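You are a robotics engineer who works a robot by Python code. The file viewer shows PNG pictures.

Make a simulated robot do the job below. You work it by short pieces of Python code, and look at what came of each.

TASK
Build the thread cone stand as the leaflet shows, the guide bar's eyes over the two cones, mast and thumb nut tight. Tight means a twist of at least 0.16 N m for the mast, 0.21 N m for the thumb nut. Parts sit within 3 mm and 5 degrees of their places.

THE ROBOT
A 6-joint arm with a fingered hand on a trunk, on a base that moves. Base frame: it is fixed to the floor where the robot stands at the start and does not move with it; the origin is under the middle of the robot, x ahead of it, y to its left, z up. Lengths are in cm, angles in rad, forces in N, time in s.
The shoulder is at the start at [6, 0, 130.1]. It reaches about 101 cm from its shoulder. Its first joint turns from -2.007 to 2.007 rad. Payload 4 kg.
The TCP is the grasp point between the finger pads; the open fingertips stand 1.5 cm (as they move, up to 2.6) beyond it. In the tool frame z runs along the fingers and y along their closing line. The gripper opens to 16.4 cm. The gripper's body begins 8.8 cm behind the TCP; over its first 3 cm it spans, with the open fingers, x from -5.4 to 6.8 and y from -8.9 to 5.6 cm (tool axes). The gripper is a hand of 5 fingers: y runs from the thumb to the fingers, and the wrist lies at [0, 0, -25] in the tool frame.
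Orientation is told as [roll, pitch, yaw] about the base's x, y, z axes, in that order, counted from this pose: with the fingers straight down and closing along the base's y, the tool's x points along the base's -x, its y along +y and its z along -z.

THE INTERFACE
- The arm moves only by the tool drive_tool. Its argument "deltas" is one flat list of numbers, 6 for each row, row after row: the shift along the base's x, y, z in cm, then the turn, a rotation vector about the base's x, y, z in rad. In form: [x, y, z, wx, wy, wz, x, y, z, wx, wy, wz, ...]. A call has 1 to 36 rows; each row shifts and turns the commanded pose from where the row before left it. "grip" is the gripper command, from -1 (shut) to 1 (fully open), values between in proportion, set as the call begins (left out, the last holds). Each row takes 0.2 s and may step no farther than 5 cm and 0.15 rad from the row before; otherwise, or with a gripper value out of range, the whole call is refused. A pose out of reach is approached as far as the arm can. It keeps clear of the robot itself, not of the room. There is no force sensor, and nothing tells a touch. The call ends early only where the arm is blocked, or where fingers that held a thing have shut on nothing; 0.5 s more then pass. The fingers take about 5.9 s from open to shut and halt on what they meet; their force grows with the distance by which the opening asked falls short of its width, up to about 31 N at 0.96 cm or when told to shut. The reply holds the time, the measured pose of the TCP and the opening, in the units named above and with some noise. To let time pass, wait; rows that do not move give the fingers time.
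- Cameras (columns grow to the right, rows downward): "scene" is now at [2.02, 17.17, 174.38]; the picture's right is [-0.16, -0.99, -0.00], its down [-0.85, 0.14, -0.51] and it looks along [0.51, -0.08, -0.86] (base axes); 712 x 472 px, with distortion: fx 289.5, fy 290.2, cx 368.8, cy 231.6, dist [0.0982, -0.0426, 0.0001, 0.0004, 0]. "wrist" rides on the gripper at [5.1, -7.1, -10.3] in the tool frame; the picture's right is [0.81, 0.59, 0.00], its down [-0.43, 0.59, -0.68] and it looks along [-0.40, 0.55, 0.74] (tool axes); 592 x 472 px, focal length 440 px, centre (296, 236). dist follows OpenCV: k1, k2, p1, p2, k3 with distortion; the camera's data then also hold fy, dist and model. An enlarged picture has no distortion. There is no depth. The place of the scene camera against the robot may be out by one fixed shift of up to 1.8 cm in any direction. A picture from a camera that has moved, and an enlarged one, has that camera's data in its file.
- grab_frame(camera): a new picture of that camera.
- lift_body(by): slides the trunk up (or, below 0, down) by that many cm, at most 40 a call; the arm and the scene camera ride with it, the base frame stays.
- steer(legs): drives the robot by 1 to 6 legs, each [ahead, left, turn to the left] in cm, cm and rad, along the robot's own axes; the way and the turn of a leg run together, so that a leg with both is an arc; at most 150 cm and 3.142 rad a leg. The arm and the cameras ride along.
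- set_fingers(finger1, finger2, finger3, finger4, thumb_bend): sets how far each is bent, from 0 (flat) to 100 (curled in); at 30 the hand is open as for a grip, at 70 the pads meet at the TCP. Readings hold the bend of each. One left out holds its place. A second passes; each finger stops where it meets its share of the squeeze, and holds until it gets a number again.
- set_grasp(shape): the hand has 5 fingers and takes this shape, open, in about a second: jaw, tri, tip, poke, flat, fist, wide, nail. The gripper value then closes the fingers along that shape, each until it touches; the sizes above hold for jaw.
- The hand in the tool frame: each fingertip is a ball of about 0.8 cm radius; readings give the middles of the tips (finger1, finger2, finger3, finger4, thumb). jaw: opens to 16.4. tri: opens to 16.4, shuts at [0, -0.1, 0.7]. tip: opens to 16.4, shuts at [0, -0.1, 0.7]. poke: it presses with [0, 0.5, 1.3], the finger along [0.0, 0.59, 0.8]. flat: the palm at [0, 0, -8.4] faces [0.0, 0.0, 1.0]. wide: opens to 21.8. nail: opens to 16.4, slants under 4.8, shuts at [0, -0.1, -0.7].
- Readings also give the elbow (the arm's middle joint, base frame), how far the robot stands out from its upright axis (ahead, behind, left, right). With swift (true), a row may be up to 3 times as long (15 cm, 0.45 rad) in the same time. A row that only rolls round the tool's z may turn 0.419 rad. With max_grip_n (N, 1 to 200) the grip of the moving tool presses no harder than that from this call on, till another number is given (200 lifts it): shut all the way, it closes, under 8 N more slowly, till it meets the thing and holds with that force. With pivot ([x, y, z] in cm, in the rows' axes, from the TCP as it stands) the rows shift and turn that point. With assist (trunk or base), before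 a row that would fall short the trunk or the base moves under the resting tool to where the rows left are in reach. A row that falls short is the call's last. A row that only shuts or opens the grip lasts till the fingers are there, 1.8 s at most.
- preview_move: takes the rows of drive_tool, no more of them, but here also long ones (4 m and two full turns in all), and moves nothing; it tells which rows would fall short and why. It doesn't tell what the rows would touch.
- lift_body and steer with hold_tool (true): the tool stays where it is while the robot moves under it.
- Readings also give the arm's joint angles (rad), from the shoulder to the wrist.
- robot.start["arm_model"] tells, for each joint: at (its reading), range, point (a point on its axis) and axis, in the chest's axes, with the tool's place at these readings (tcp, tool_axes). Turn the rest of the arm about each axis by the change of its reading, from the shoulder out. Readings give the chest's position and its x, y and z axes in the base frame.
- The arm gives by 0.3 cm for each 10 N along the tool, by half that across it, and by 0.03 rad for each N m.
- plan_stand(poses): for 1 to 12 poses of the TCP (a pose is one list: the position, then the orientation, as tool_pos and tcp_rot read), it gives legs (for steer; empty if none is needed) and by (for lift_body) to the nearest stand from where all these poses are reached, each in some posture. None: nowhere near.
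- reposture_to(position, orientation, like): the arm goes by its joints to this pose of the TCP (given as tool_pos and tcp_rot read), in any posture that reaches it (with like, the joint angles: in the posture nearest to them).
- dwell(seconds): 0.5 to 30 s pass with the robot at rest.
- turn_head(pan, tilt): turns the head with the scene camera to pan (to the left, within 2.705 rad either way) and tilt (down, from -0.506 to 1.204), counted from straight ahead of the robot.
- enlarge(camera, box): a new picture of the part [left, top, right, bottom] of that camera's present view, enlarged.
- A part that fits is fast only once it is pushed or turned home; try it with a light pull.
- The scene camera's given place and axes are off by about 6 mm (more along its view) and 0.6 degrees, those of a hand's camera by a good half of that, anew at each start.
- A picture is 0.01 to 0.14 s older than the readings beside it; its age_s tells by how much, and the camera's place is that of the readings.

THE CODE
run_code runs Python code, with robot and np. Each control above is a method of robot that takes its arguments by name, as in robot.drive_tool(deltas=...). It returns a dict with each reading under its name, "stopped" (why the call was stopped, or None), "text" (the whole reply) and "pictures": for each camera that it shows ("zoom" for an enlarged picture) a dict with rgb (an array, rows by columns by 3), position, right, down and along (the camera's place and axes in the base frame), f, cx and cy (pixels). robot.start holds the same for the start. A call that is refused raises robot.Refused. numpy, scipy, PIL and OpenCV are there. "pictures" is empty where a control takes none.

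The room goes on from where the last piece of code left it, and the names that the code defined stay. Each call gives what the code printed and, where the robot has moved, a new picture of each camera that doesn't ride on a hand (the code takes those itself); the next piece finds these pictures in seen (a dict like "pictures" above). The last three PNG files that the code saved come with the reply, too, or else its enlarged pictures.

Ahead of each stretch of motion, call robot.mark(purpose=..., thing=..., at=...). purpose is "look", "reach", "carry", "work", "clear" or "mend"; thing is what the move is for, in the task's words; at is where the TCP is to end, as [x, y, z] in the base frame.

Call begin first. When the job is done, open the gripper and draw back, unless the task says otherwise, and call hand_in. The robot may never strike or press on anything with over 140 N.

Request:
begin()

```text
The code runs in /workdir/runs/start0.
clock: 0.0
tool_pos: [33.97, -35.17, 104.77]
tcp_rot: [-0.001, 0.0, 0.0]
grip_width: 16.39
shape: jaw
bend: [30.0, 30.0, 30.0, 30.0, 30.0]
fingertips: [[8.47, -2.74, 0.72], [5.29, 7.31, 0.69], [-5.31, 7.29, 0.72], [-8.5, -2.86, 0.63], [0.01, -9.03, 0.68]]
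joint angles: [0.901, 0.428, 0.0, 2.094, 0.0, 0.62, -2.471]
elbow: [17.48, -14.03, 160.6]
trunk travel left (down, up): [-82.9, 16.1]
robot x, y, heading: [-0.56, -0.01, 0.003]
stands out: [43.6, 30.8, 30.8, 45.1]
chest position: [0.1, -0.03, 130.06]
chest axes: [[1.0, 0.0, -0.0007], [0.0, 1.0, 0.0005], [0.0007, -0.0005, 1.0]]
head pan, tilt: [-0.162, 1.031]
at 0 s; pictures: scene
```

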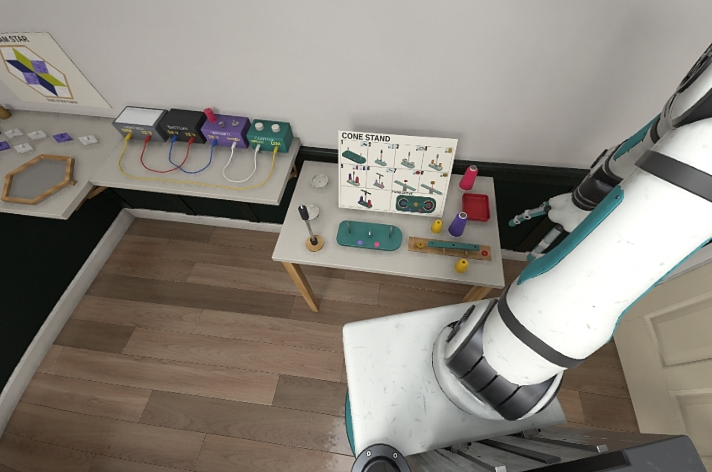

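```python
print(robot.start.keys())
print(robot.start['arm_model'])
from PIL import Image
def save(r,name,key=None,scale=1):
    p=r['pictures'] if 'pictures' in r else r
    k=key or list(p.keys())[0]
    im=Image.fromarray(np.array(p[k]['rgb']).astype('uint8'))
    if scale!=1: im=im.resize((int(im.width*scale),int(im.height*scale)),Image.LANCZOS)
    im.save(name); return p[k]
a=robot.enlarge(camera='scene',box=[330,125,465,222]); z1=save(a,'a.png'); print(a['text'])
b=robot.enlarge(camera='scene',box=[270,150,510,300]); z2=save(b,'b.png'); print(b['text'])
print({k:(v if k!='rgb' else v.shape) for k,v in z1.items()})
```

```text
dict_keys(['stopped', 'text', 'clock', 'tool_pos', 'tcp_rot', 'grip_width', 'shape', 'bend', 'fingertips', 'joint angles', 'elbow', 'trunk travel left (down, up)', 'robot x, y, heading', 'stands out', 'chest position', 'chest axes', 'head pan, tilt', 'pictures', 'arm_model'])
{'at': [0.90059, 0.42708, 0.0, 2.0944, -0.00017, 0.62012, -2.47139], 'range': [[-1.95477, 1.95477], [-0.31416, 2.70526], [0.0, 0.0], [0.03491, 2.56563], [-2.86234, 2.86234], [-1.41372, 1.41372], [-3.00197, 3.00197]], 'point': [[5.91, 0.06, -9.96], [5.91, 0.06, 0.04], [8.62, -3.37, 9.67], [17.17, -14.15, 30.55], [23.81, -22.53, 22.29], [33.75, -35.06, -0.07], [33.75, -35.07, -7.07]], 'axis': [[0.0007, -0.0005, -1.0], [0.7837, 0.6212, 0.0003], [0.0, 0.0, 0.0], [0.7837, 0.6212, 0.0003], [0.3616, -0.4558, -0.8133], [0.7836, 0.6212, 0.0002], [0.0007, -0.0005, -1.0]], 'slides': [False, False, False, False, False, False, False], 'tcp': [33.77, -35.08, -25.07], 'tool_axes': [[-1.0, -0.0001, -0.0007], [-0.0001, 1.0, -0.0005], [0.0007, -0.0005, -1.0]]}
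4.97 times; it has an f, cx and cy of its own
3.02 times; it has an f, cx and cy of its own
{'position': array([  2.02,  17.17, 174.38]), 'right': array([-1.619e-01, -9.868e-01, -4.000e-04]), 'down': array([-0.8468,  0.1392, -0.5133]), 'along': array([ 0.5066, -0.0828, -0.8582]), 'f': 1437.6, 'cx': 215.8, 'cy': 521.5, 'age_s': 0.023, 'rgb': (475, 712, 3)}
at 0 s; pictures: a.png, b.png
```

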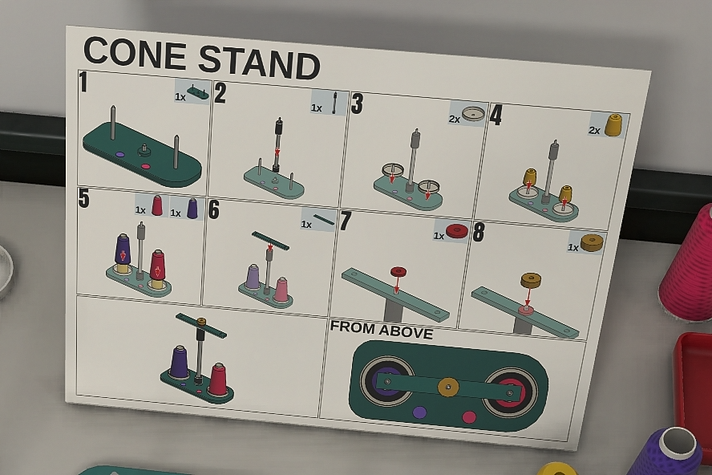

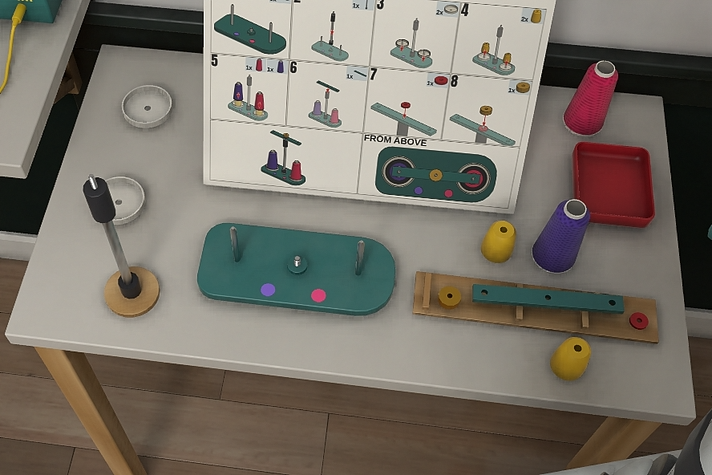

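```python
Z={}
def zoom(box,name,cam='scene',scale=1.5):
    a=robot.enlarge(camera=cam,box=box); Z[name]=save(a,name+'.png',scale=scale); print(name,a['text']); return Z[name]
zoom([335,138,395,190],'l1',scale=2);zoom([393,140,455,196],'l2',scale=2);zoom([338,180,450,220],'l3',scale=2)
```

```text
l1 9.28 times; it has an f, cx and cy of its own
l2 8.58 times; it has an f, cx and cy of its own
l3 6.40 times; it has an f, cx and cy of its own
at 0 s; pictures: l1.png, l2.png, l3.png
```

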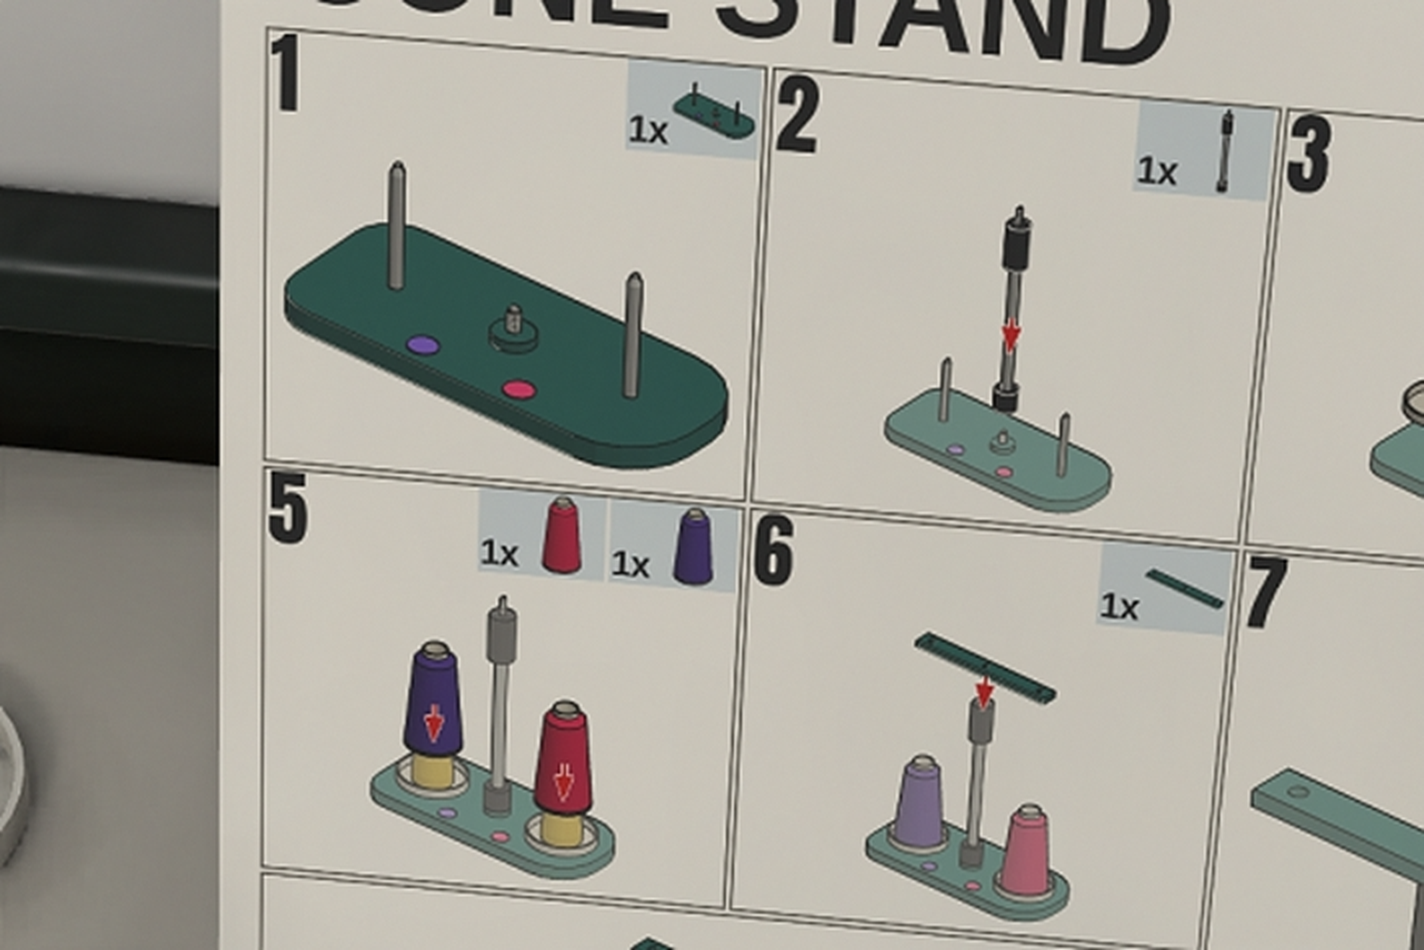

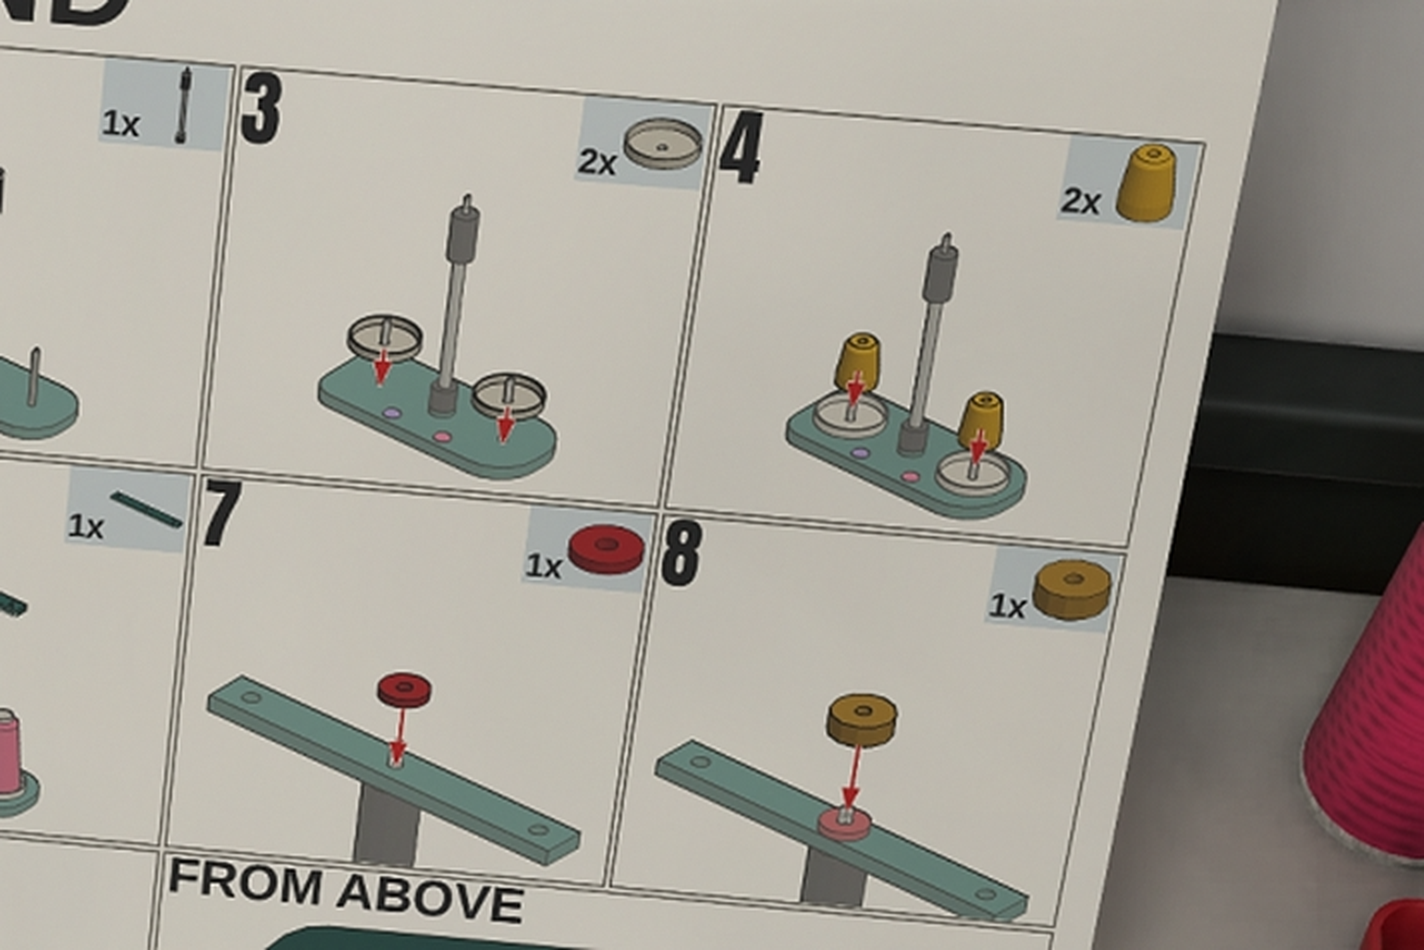

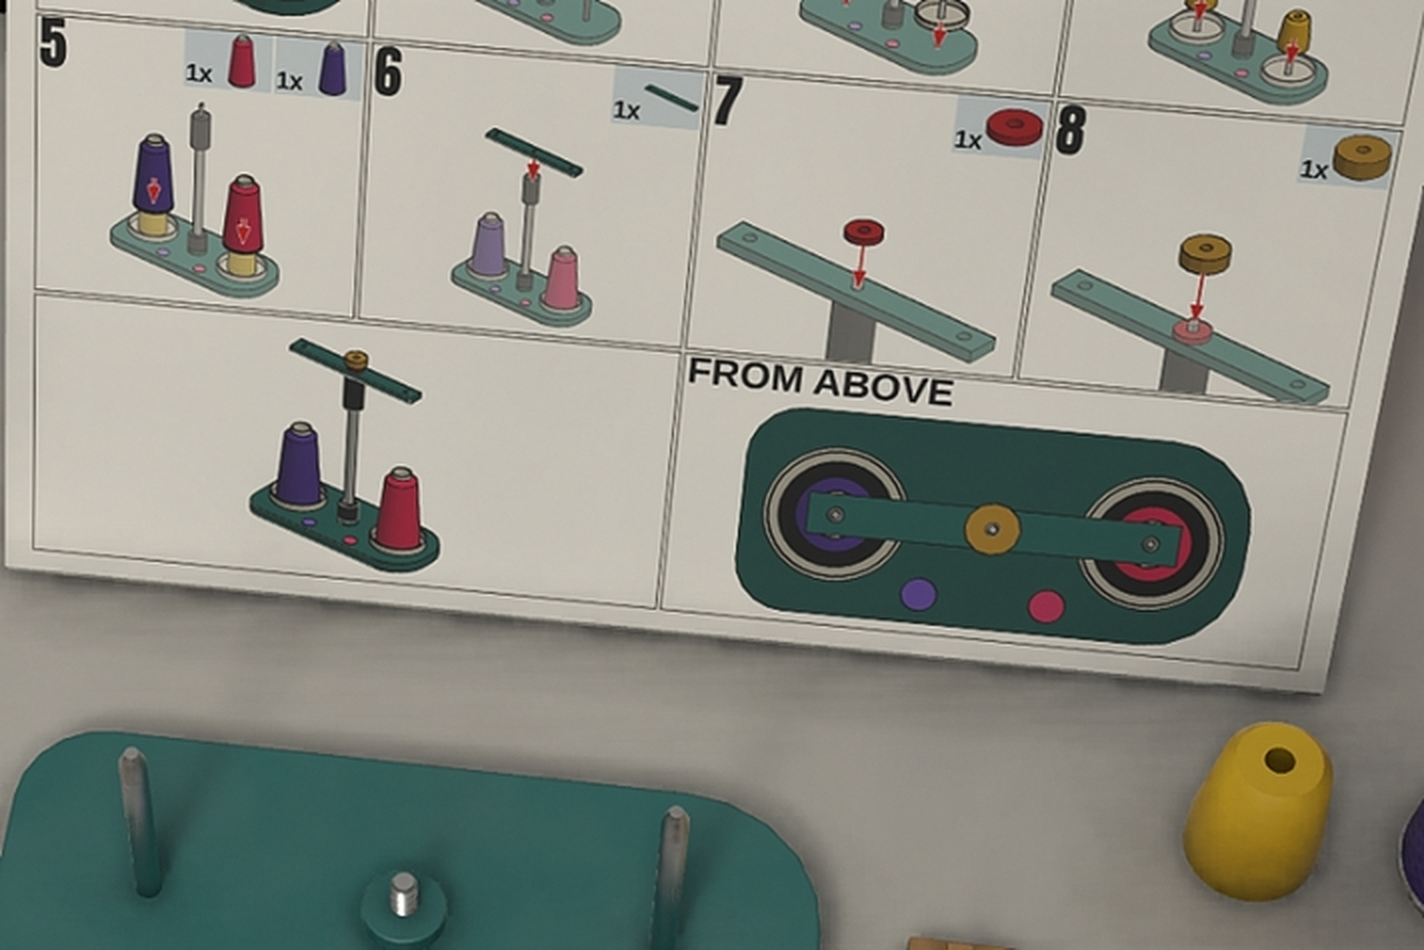

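```python
zoom([275,165,365,260],'p1',scale=2);zoom([325,205,415,265],'p2',scale=2);zoom([400,205,505,280],'p3',scale=2)
```

```text
p1 5.03 times; it has an f, cx and cy of its own
p2 7.93 times; it has an f, cx and cy of its own
p3 6.36 times; it has an f, cx and cy of its own
at 0 s; pictures: p1.png, p2.png, p3.png
```

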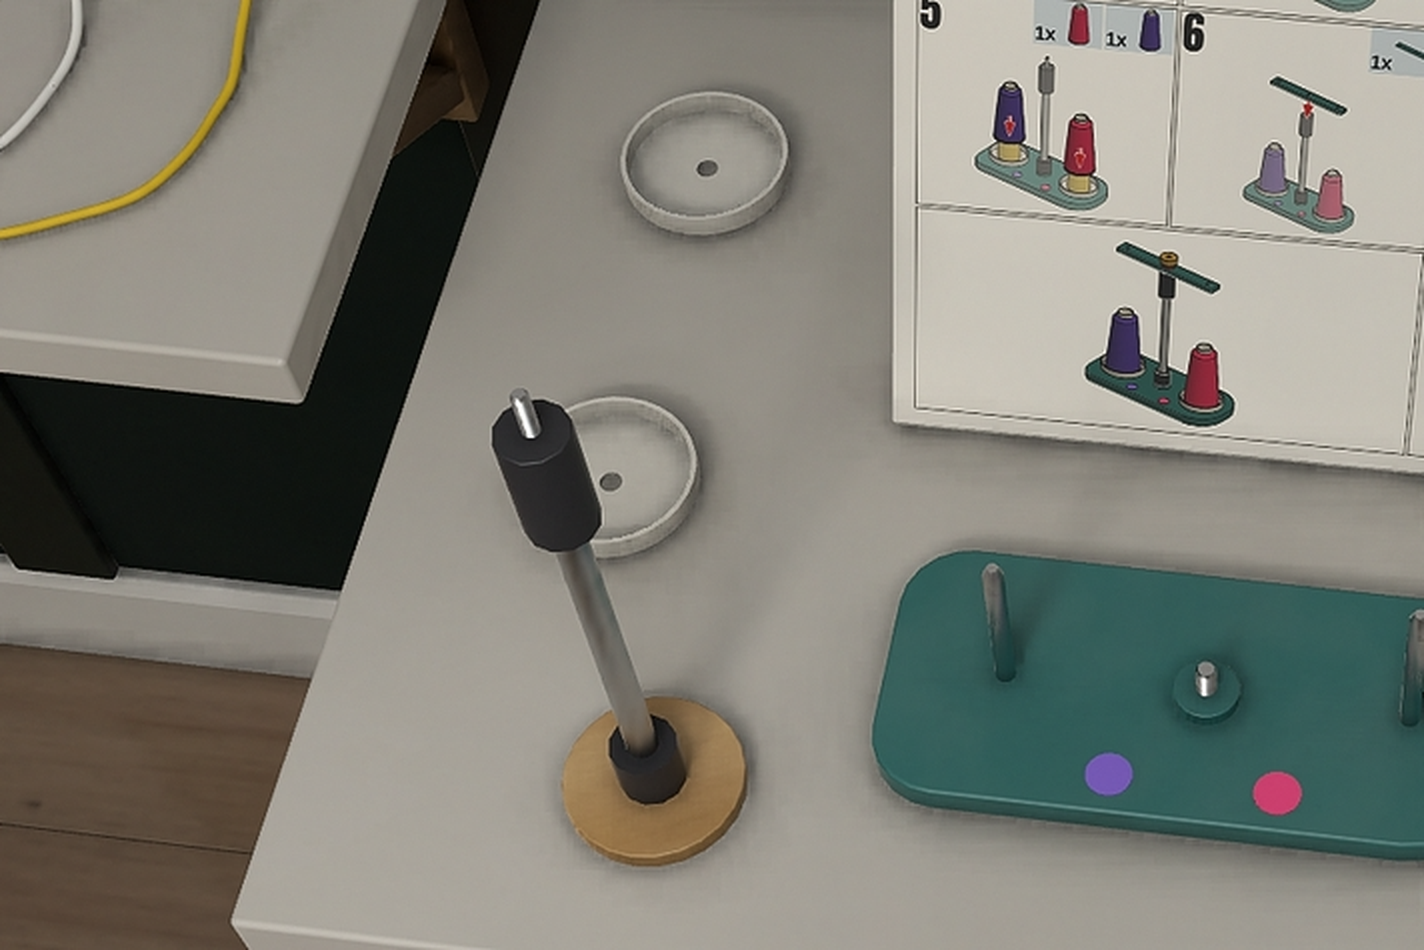

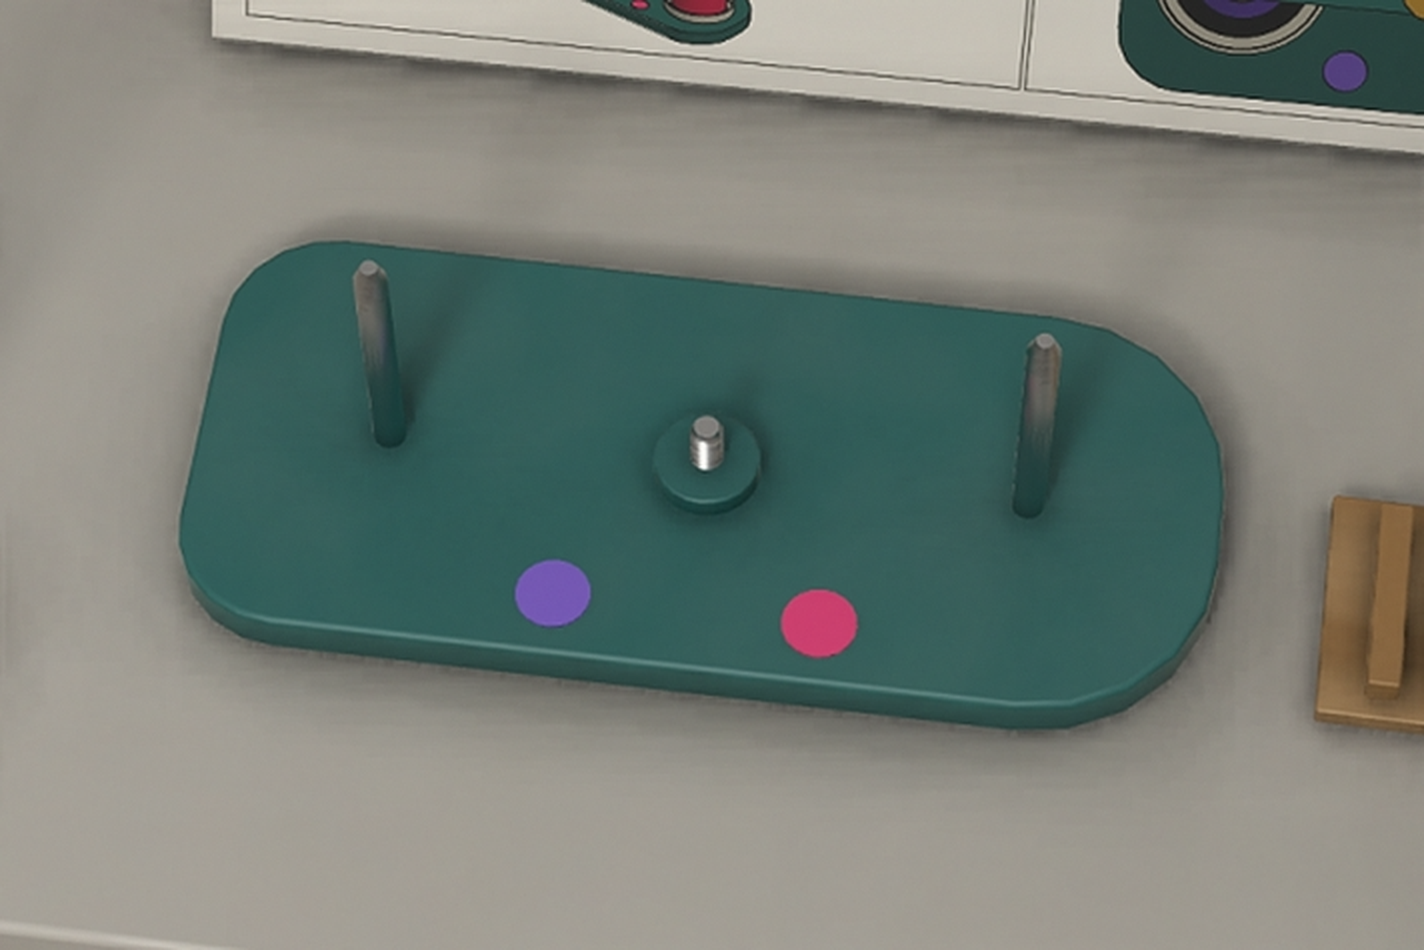

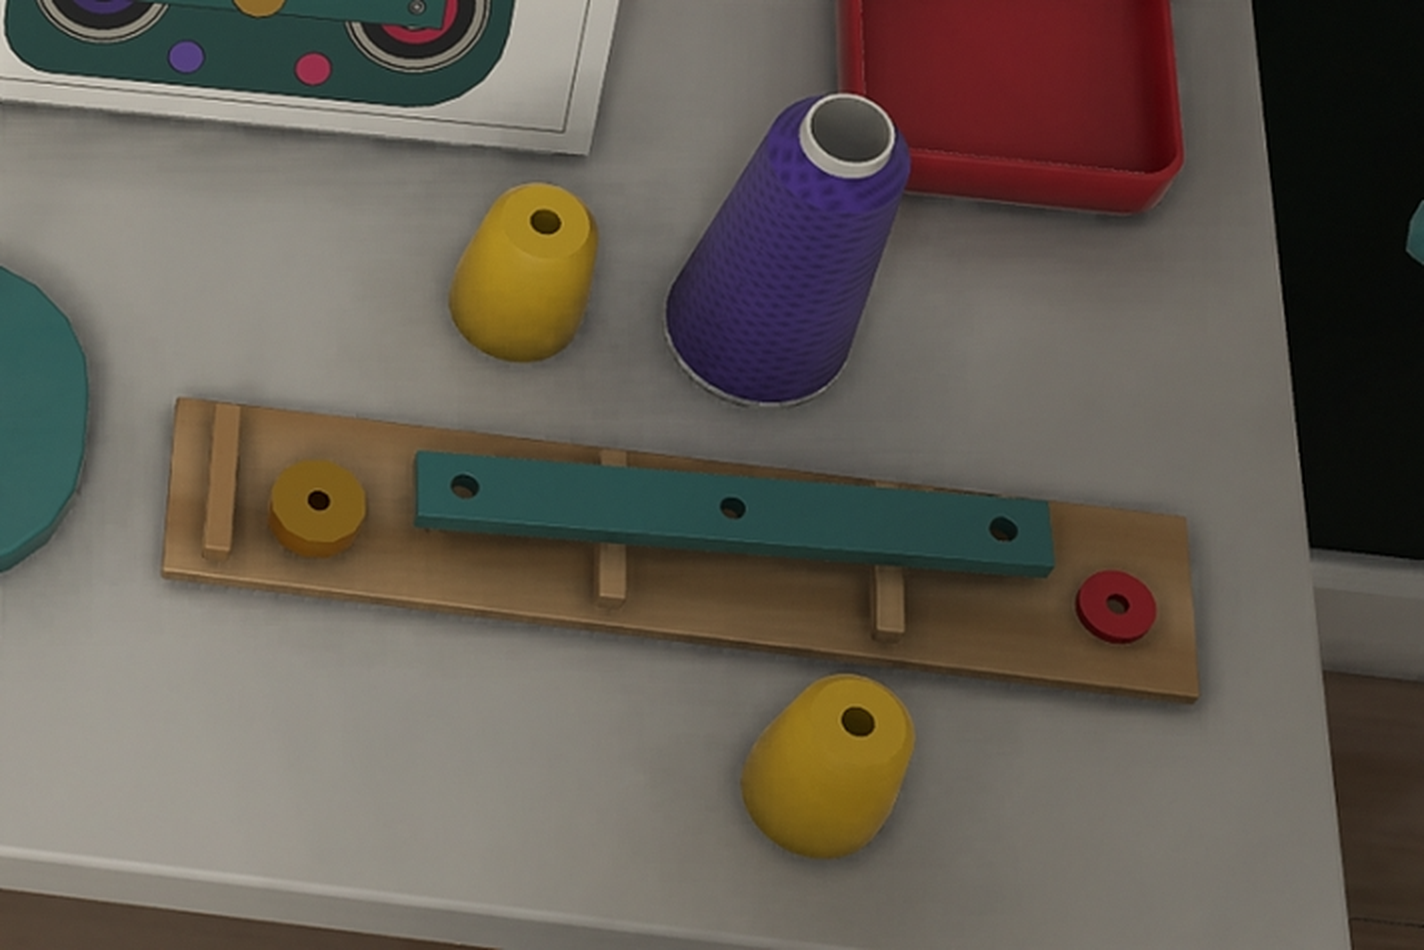

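```python
r=robot.grab_frame(camera='wrist'); Z['w0']=save(r,'w0.png',scale=2); print(r['text']); print({k:(v if k!='rgb' else v.shape) for k,v in Z['w0'].items()})
zoom([430,155,520,240],'p4',scale=2)
zoom([490,150,620,270],'p5',scale=2)
```

```text
taken
{'position': array([ 28.73, -42.31, 115.22]), 'right': array([-8.097e-01,  5.869e-01, -7.000e-04]), 'down': array([0.4322, 0.5969, 0.6759]), 'along': array([ 0.3972,  0.5469, -0.737 ]), 'f': 439.9, 'cx': 296.0, 'cy': 236.0, 'age_s': 0.035, 'rgb': (472, 592, 3)}
p4 5.65 times; it has an f, cx and cy of its own
p5 4.04 times; it has an f, cx and cy of its own
at 0 s; pictures: w0.png, p4.png, p5.png
```

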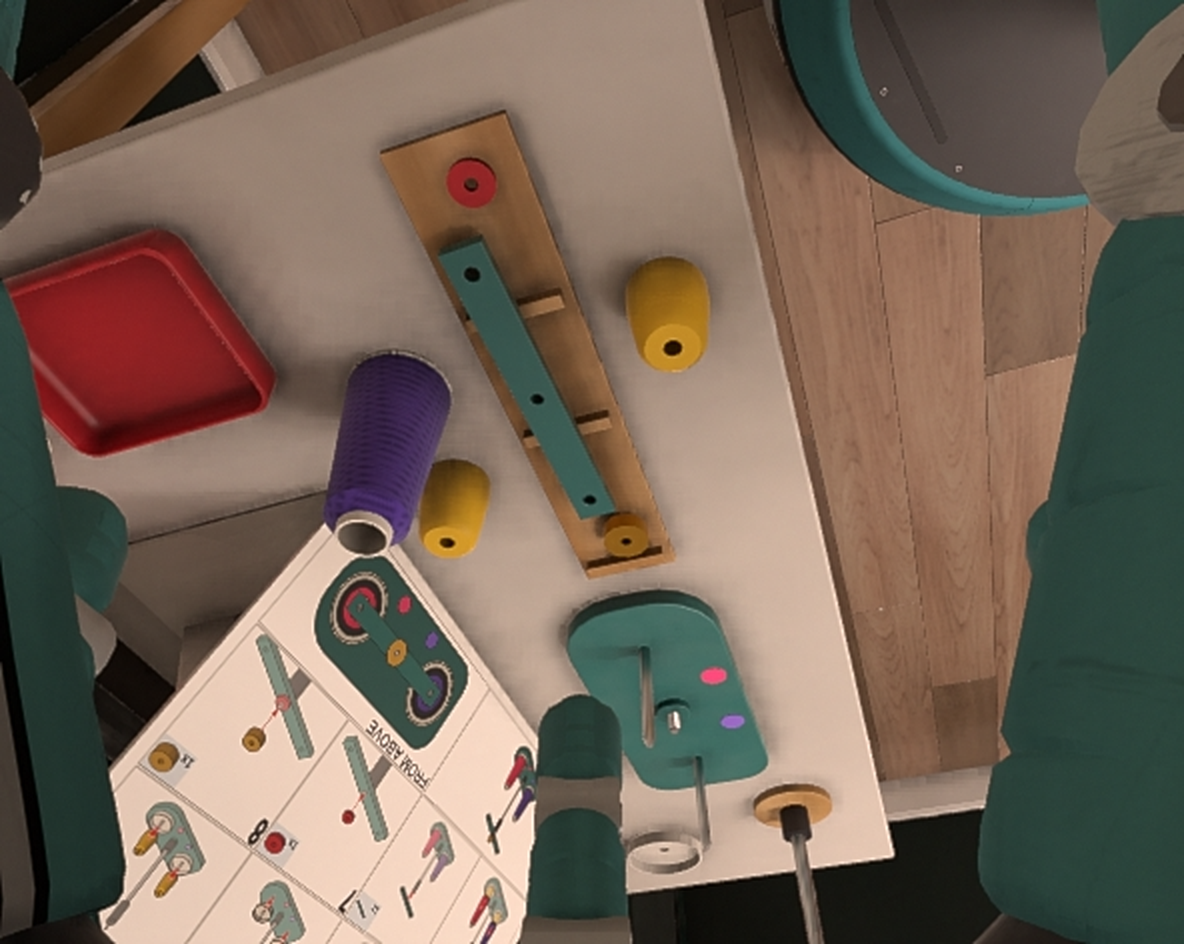

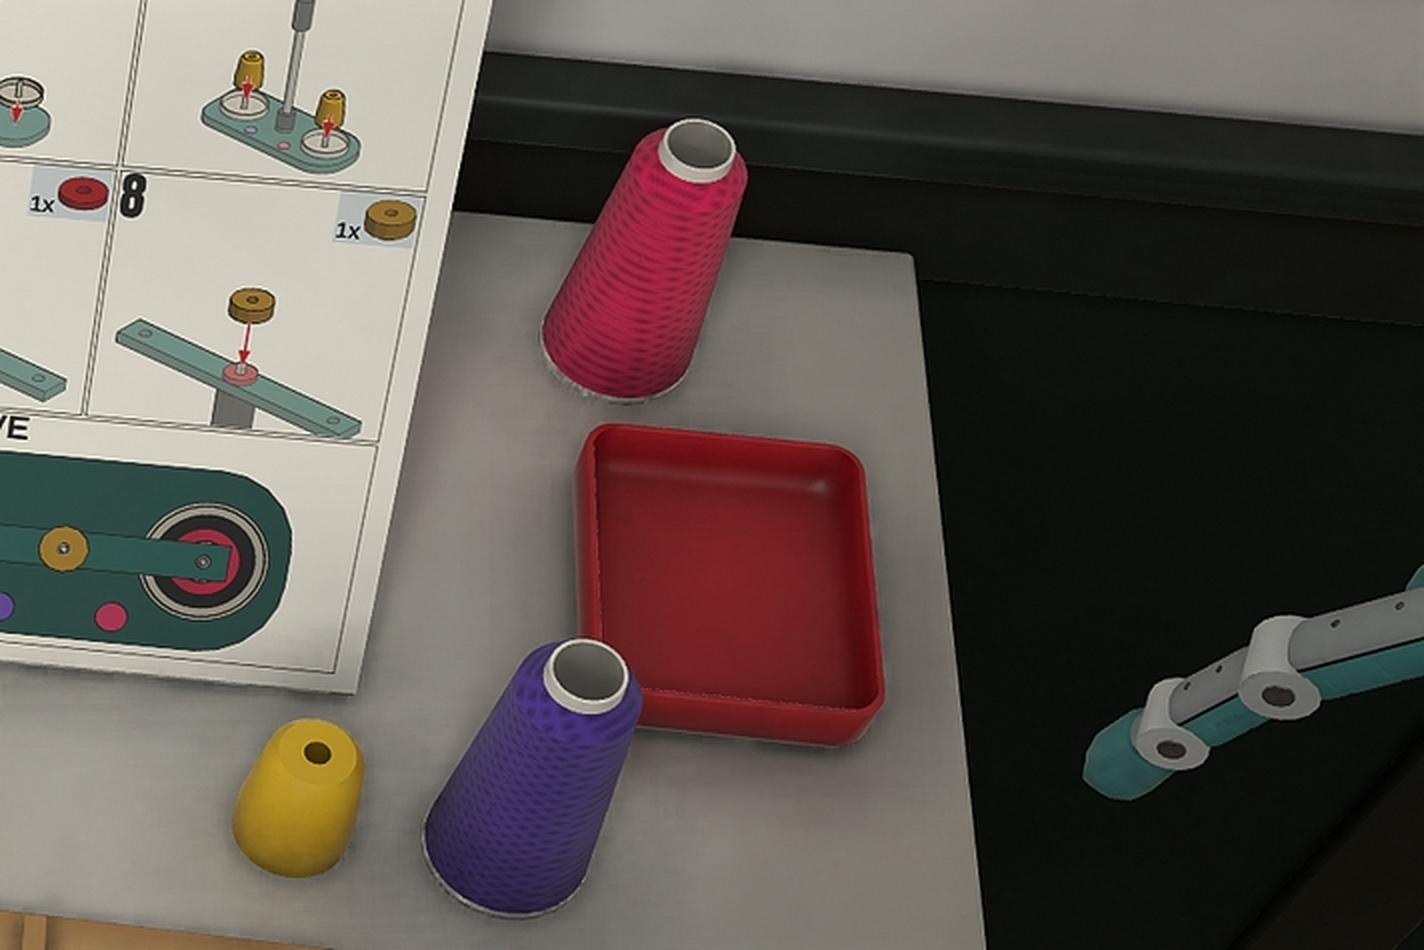

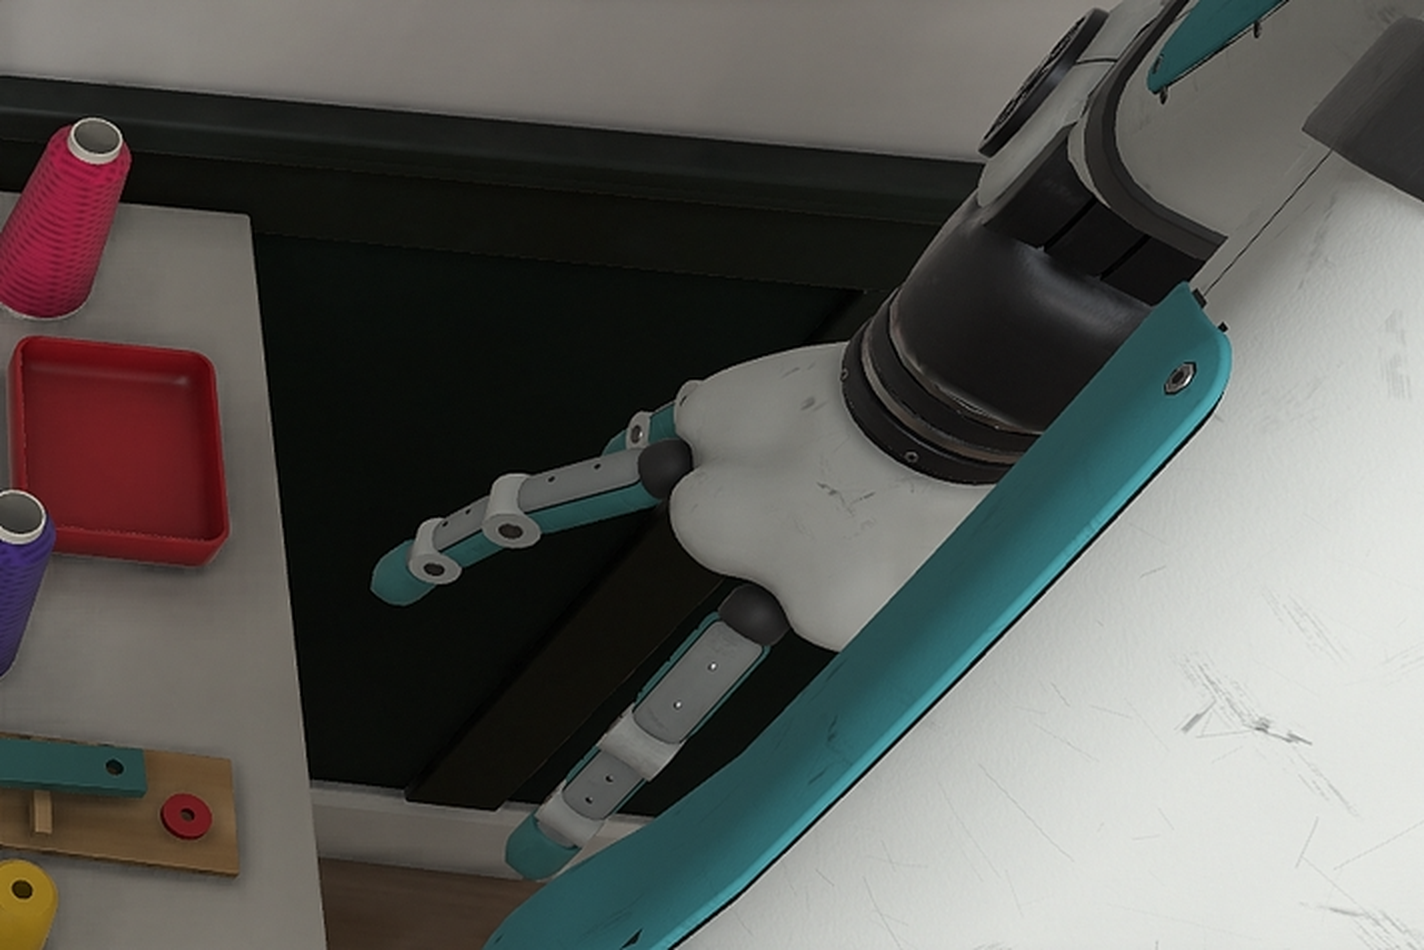

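```python
zoom([180,40,380,200],'wa',cam='wrist',scale=2);zoom([150,190,350,350],'wb',cam='wrist',scale=2);zoom([260,300,470,472],'wc',cam='wrist',scale=2)
def ray(c,u,v,s=2):
    # u,v in the saved picture (scale s)
    x=((u+0.5)/s-0.5-c['cx'])/c['f']; y=((v+0.5)/s-0.5-c['cy'])/c.get('fy',c['f'])
    d=np.array(c['along'])+x*np.array(c['right'])+y*np.array(c['down'])
    return np.array(c['position'],float),d/np.linalg.norm(d)
def tri(obs,s=2):
    A=np.zeros((3,3));b=np.zeros(3);rs=[]
    for n,u,v in obs:
        o,d=ray(Z[n],u,v,s);M=np.eye(3)-np.outer(d,d);A+=M;b+=M@o;rs.append((o,d))
    p=np.linalg.solve(A,b)
    return p,[float(np.linalg.norm(np.cross(p-o,d))) for o,d in rs]
def onz(n,u,v,z,s=2):
    o,d=ray(Z[n],u,v,s);return o+d*(z-o[2])/d[2]
def proj(n,p,s=2):
    c=Z[n] if isinstance(n,str) else n;q=np.array(p)-c['position'];w=q@c['along']
    return np.stack([((q@c['right'])/w*c['f']+c['cx']+.5)*s-.5,((q@c['down'])/w*c['f']+c['cy']+.5)*s-.5],-1)
np.set_printoptions(precision=3,suppress=True,linewidth=150)
for n in ['wa','wb','wc','p1','p2','p3','p4']: print(n,{k:(v if k!='rgb' else v.shape) for k,v in Z[n].items()})
```

```text
wa 2.95 times; it has an f, cx and cy of its own
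wb 2.95 times; it has an f, cx and cy of its own
wc 2.74 times; it has an f, cx and cy of its own
wa {'position': array([ 28.73, -42.31, 115.22]), 'right': array([-0.81 ,  0.587, -0.001]), 'down': array([0.432, 0.597, 0.676]), 'along': array([ 0.397,  0.547, -0.737]), 'f': 1297.7, 'cx': 343.2, 'cy': 578.2, 'age_s': 0.035, 'rgb': (472, 592, 3)}
wb {'position': array([ 28.73, -42.31, 115.22]), 'right': array([-0.81 ,  0.587, -0.001]), 'down': array([0.432, 0.597, 0.676]), 'along': array([ 0.397,  0.547, -0.737]), 'f': 1297.7, 'cx': 431.7, 'cy': 135.7, 'age_s': 0.035, 'rgb': (472, 592, 3)}
wc {'position': array([ 28.73, -42.31, 115.22]), 'right': array([-0.81 ,  0.587, -0.001]), 'down': array([0.432, 0.597, 0.676]), 'along': array([ 0.397,  0.547, -0.737]), 'f': 1207.2, 'cx': 106.7, 'cy': -175.6, 'age_s': 0.035, 'rgb': (472, 592, 3)}
p1 {'position': array([  2.02,  17.17, 174.38]), 'right': array([-0.162, -0.987, -0.   ]), 'down': array([-0.847,  0.139, -0.513]), 'along': array([ 0.507, -0.083, -0.858]), 'f': 1455.4, 'cx': 598.9, 'cy': 332.2, 'age_s': 0.023, 'rgb': (475, 712, 3)}
p2 {'position': array([  2.02,  17.17, 174.38]), 'right': array([-0.162, -0.987, -0.   ]), 'down': array([-0.847,  0.139, -0.513]), 'along': array([ 0.507, -0.083, -0.858]), 'f': 2296.9, 'cx': 346.6, 'cy': 210.4, 'age_s': 0.023, 'rgb': (475, 712, 3)}
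p3 {'position': array([  2.02,  17.17, 174.38]), 'right': array([-0.162, -0.987, -0.   ]), 'down': array([-0.847,  0.139, -0.513]), 'along': array([ 0.507, -0.083, -0.858]), 'f': 1841.7, 'cx': -167.9, 'cy': 168.4, 'age_s': 0.023, 'rgb': (475, 712, 3)}
p4 {'position': array([  2.02,  17.17, 174.38]), 'right': array([-0.162, -0.987, -0.   ]), 'down': array([-0.847,  0.139, -0.513]), 'along': array([ 0.507, -0.083, -0.858]), 'f': 1636.4, 'cx': -232.9, 'cy': 427.3, 'age_s': 0.023, 'rgb': (475, 712, 3)}
at 0 s; pictures: wa.png, wb.png, wc.png
```

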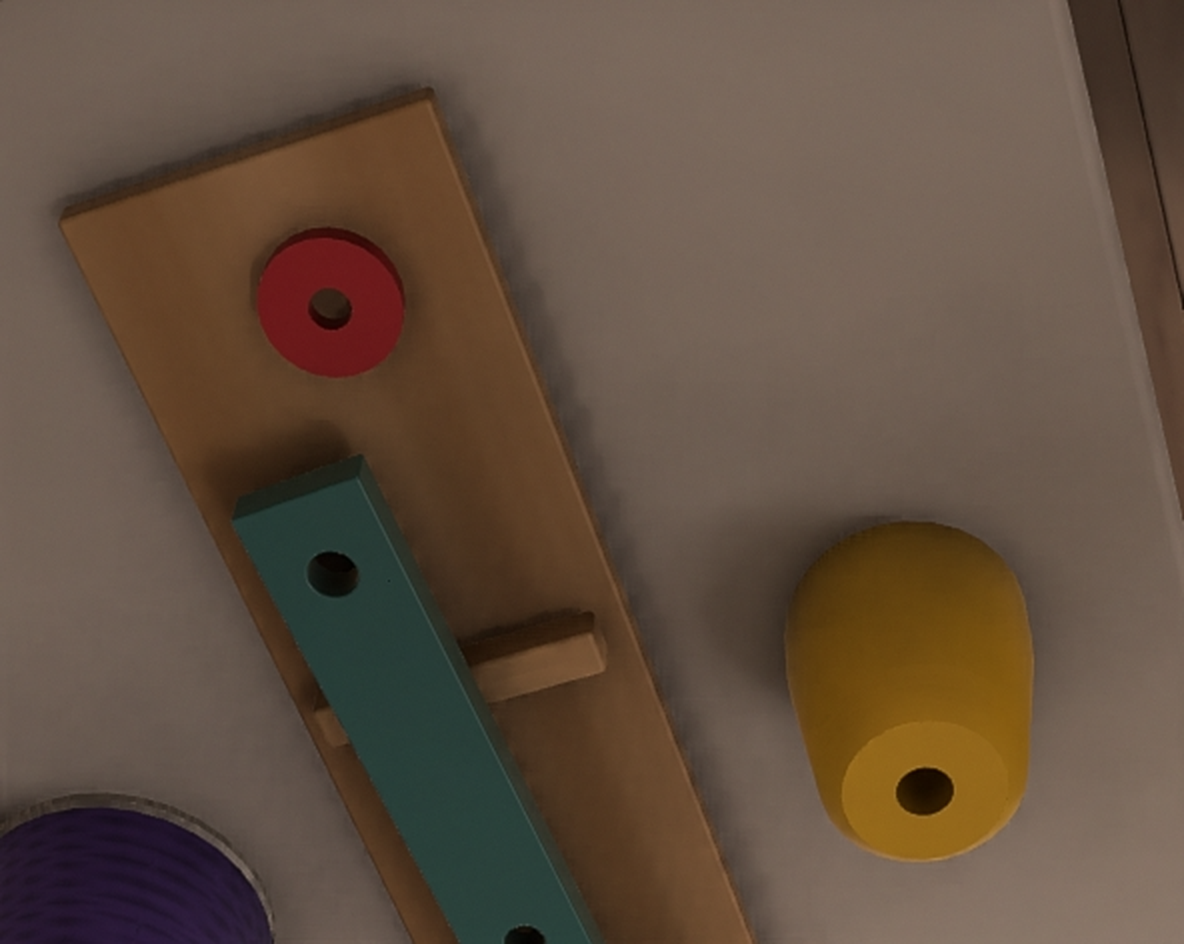

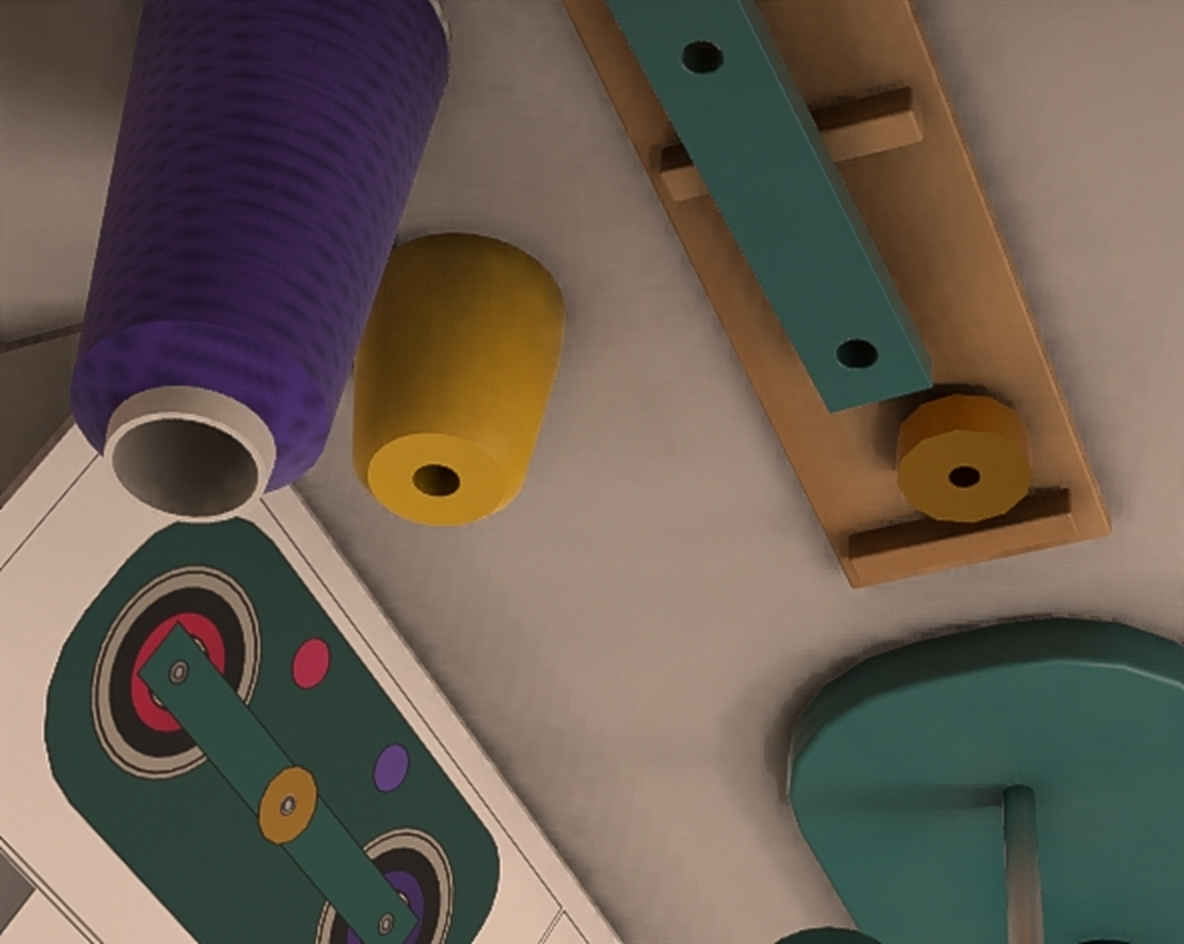

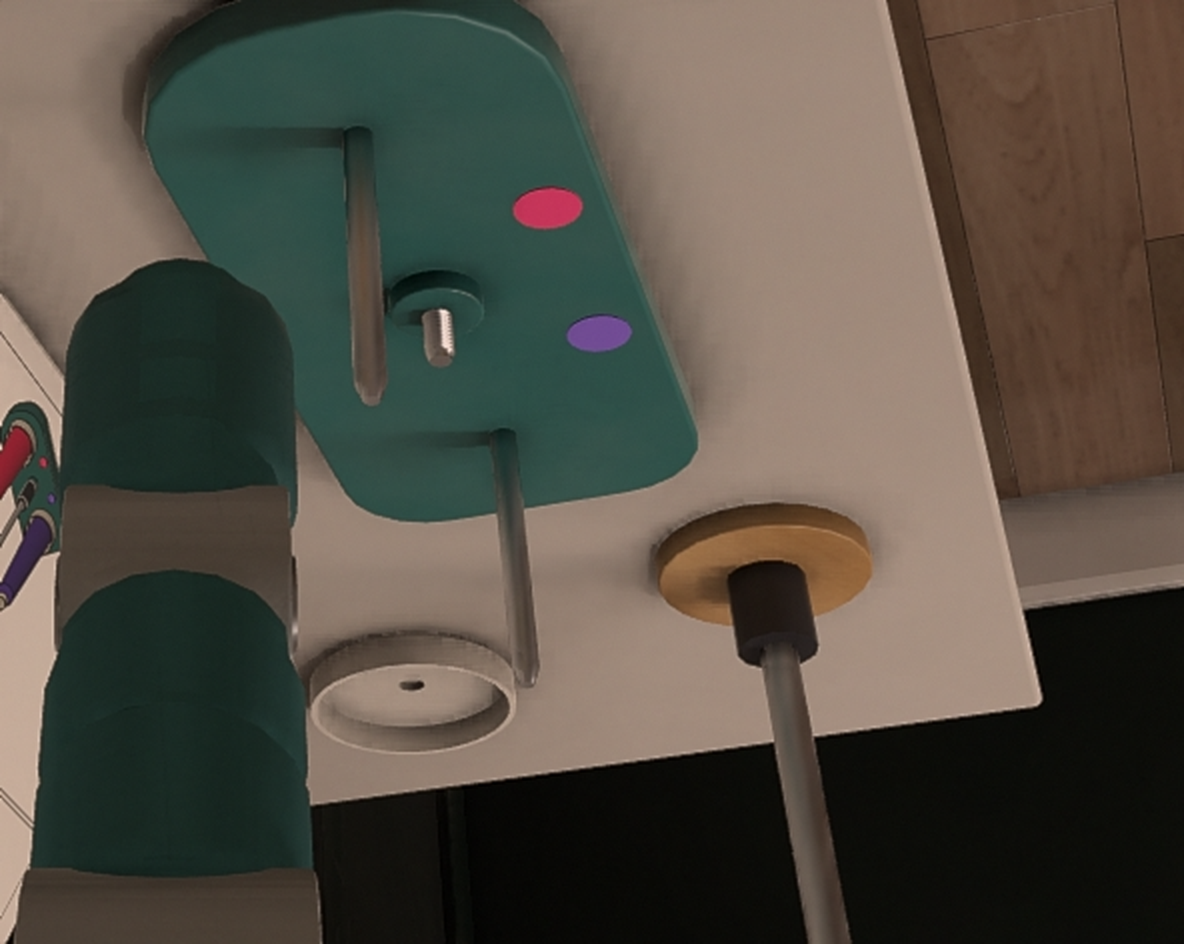

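```python
OBS={
'washer':[('p3',1117.5,603.5),('wa',330,308.5)],
'barR':[('p3',1003.5,528),('wa',333,574)],
'barM':[('p3',732.5,507.5),('wb',702,57)],
'barL':[('p3',464.5,485.5),('wb',856.5,353)],
'nut':[('p3',318.5,499.5),('wb',963.5,476)],
'y1':[('p3',857.5,721),('wa',924.5,791)],
'y2':[('p3',545,221),('wb',436,480)],
'purple':[('p3',849,128),('wb',184,467)],
'dotR':[('p2',819,622.5),('wc',547.5,208)],
'dotP':[('p2',552.5,593),('wc',599,333)],
'stud':[('p2',706,427),('wc',441,360)],
'pinR':[('p2',1045,340),('wc',371,400)],
'pinL':[('p2',368.5,267),('wc',528,683)],
'dish1':[('p1',610.5,481),('wc',412,685)],
'tabFL':[('p1',232,918),('wc',1042,704)],
'brdFR':[('p3',1198,697),('wa',432,97)],
'brdBR':[('p3',1186,518),('wa',60,221)],
'brdFL':[('p3',163,571),('wb',1111,532)],
'brdBL':[('p3',177,398),('wb',855,588)],
}
for k,o in OBS.items():
    p,e=tri(o);print(k,p,np.array(e))
```

```text
washer [ 42.651 -32.048  78.97 ] [0.02 0.02]
barR [ 45.037 -29.123  80.026] [0.045 0.045]
barM [ 47.137 -21.708  79.771] [0.008 0.008]
barL [ 49.23  -14.268  79.603] [0.042 0.042]
nut [ 49.629 -10.011  79.354] [0.073 0.073]
y1 [ 39.004 -21.961  82.397] [0.061 0.061]
y2 [ 56.147 -18.191  82.166] [0.035 0.035]
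purple [ 54.058 -25.115  88.318] [0.12 0.12]
dotR [52.798  5.878 78.62 ] [0.184 0.184]
dotP [54.707 11.979 78.529] [0.226 0.226]
stud [57.454  7.814 80.469] [0.176 0.176]
pinR [55.168  0.406 85.968] [0.113 0.113]
pinL [59.81  15.279 85.796] [0.188 0.188]
dish1 [72.172 29.804 77.194] [0.314 0.314]
tabFL [55.048 44.954 76.83 ] [0.381 0.381]
brdFR [ 39.595 -33.433  78.6  ] [0.011 0.011]
brdBR [ 45.104 -35.218  78.628] [0.063 0.063]
brdFL [48.885 -5.338 77.819] [0.135 0.135]
brdBL [54.463 -7.097 77.862] [0.079 0.079]
at 0 s; pictures: none, as the robot has not moved
```

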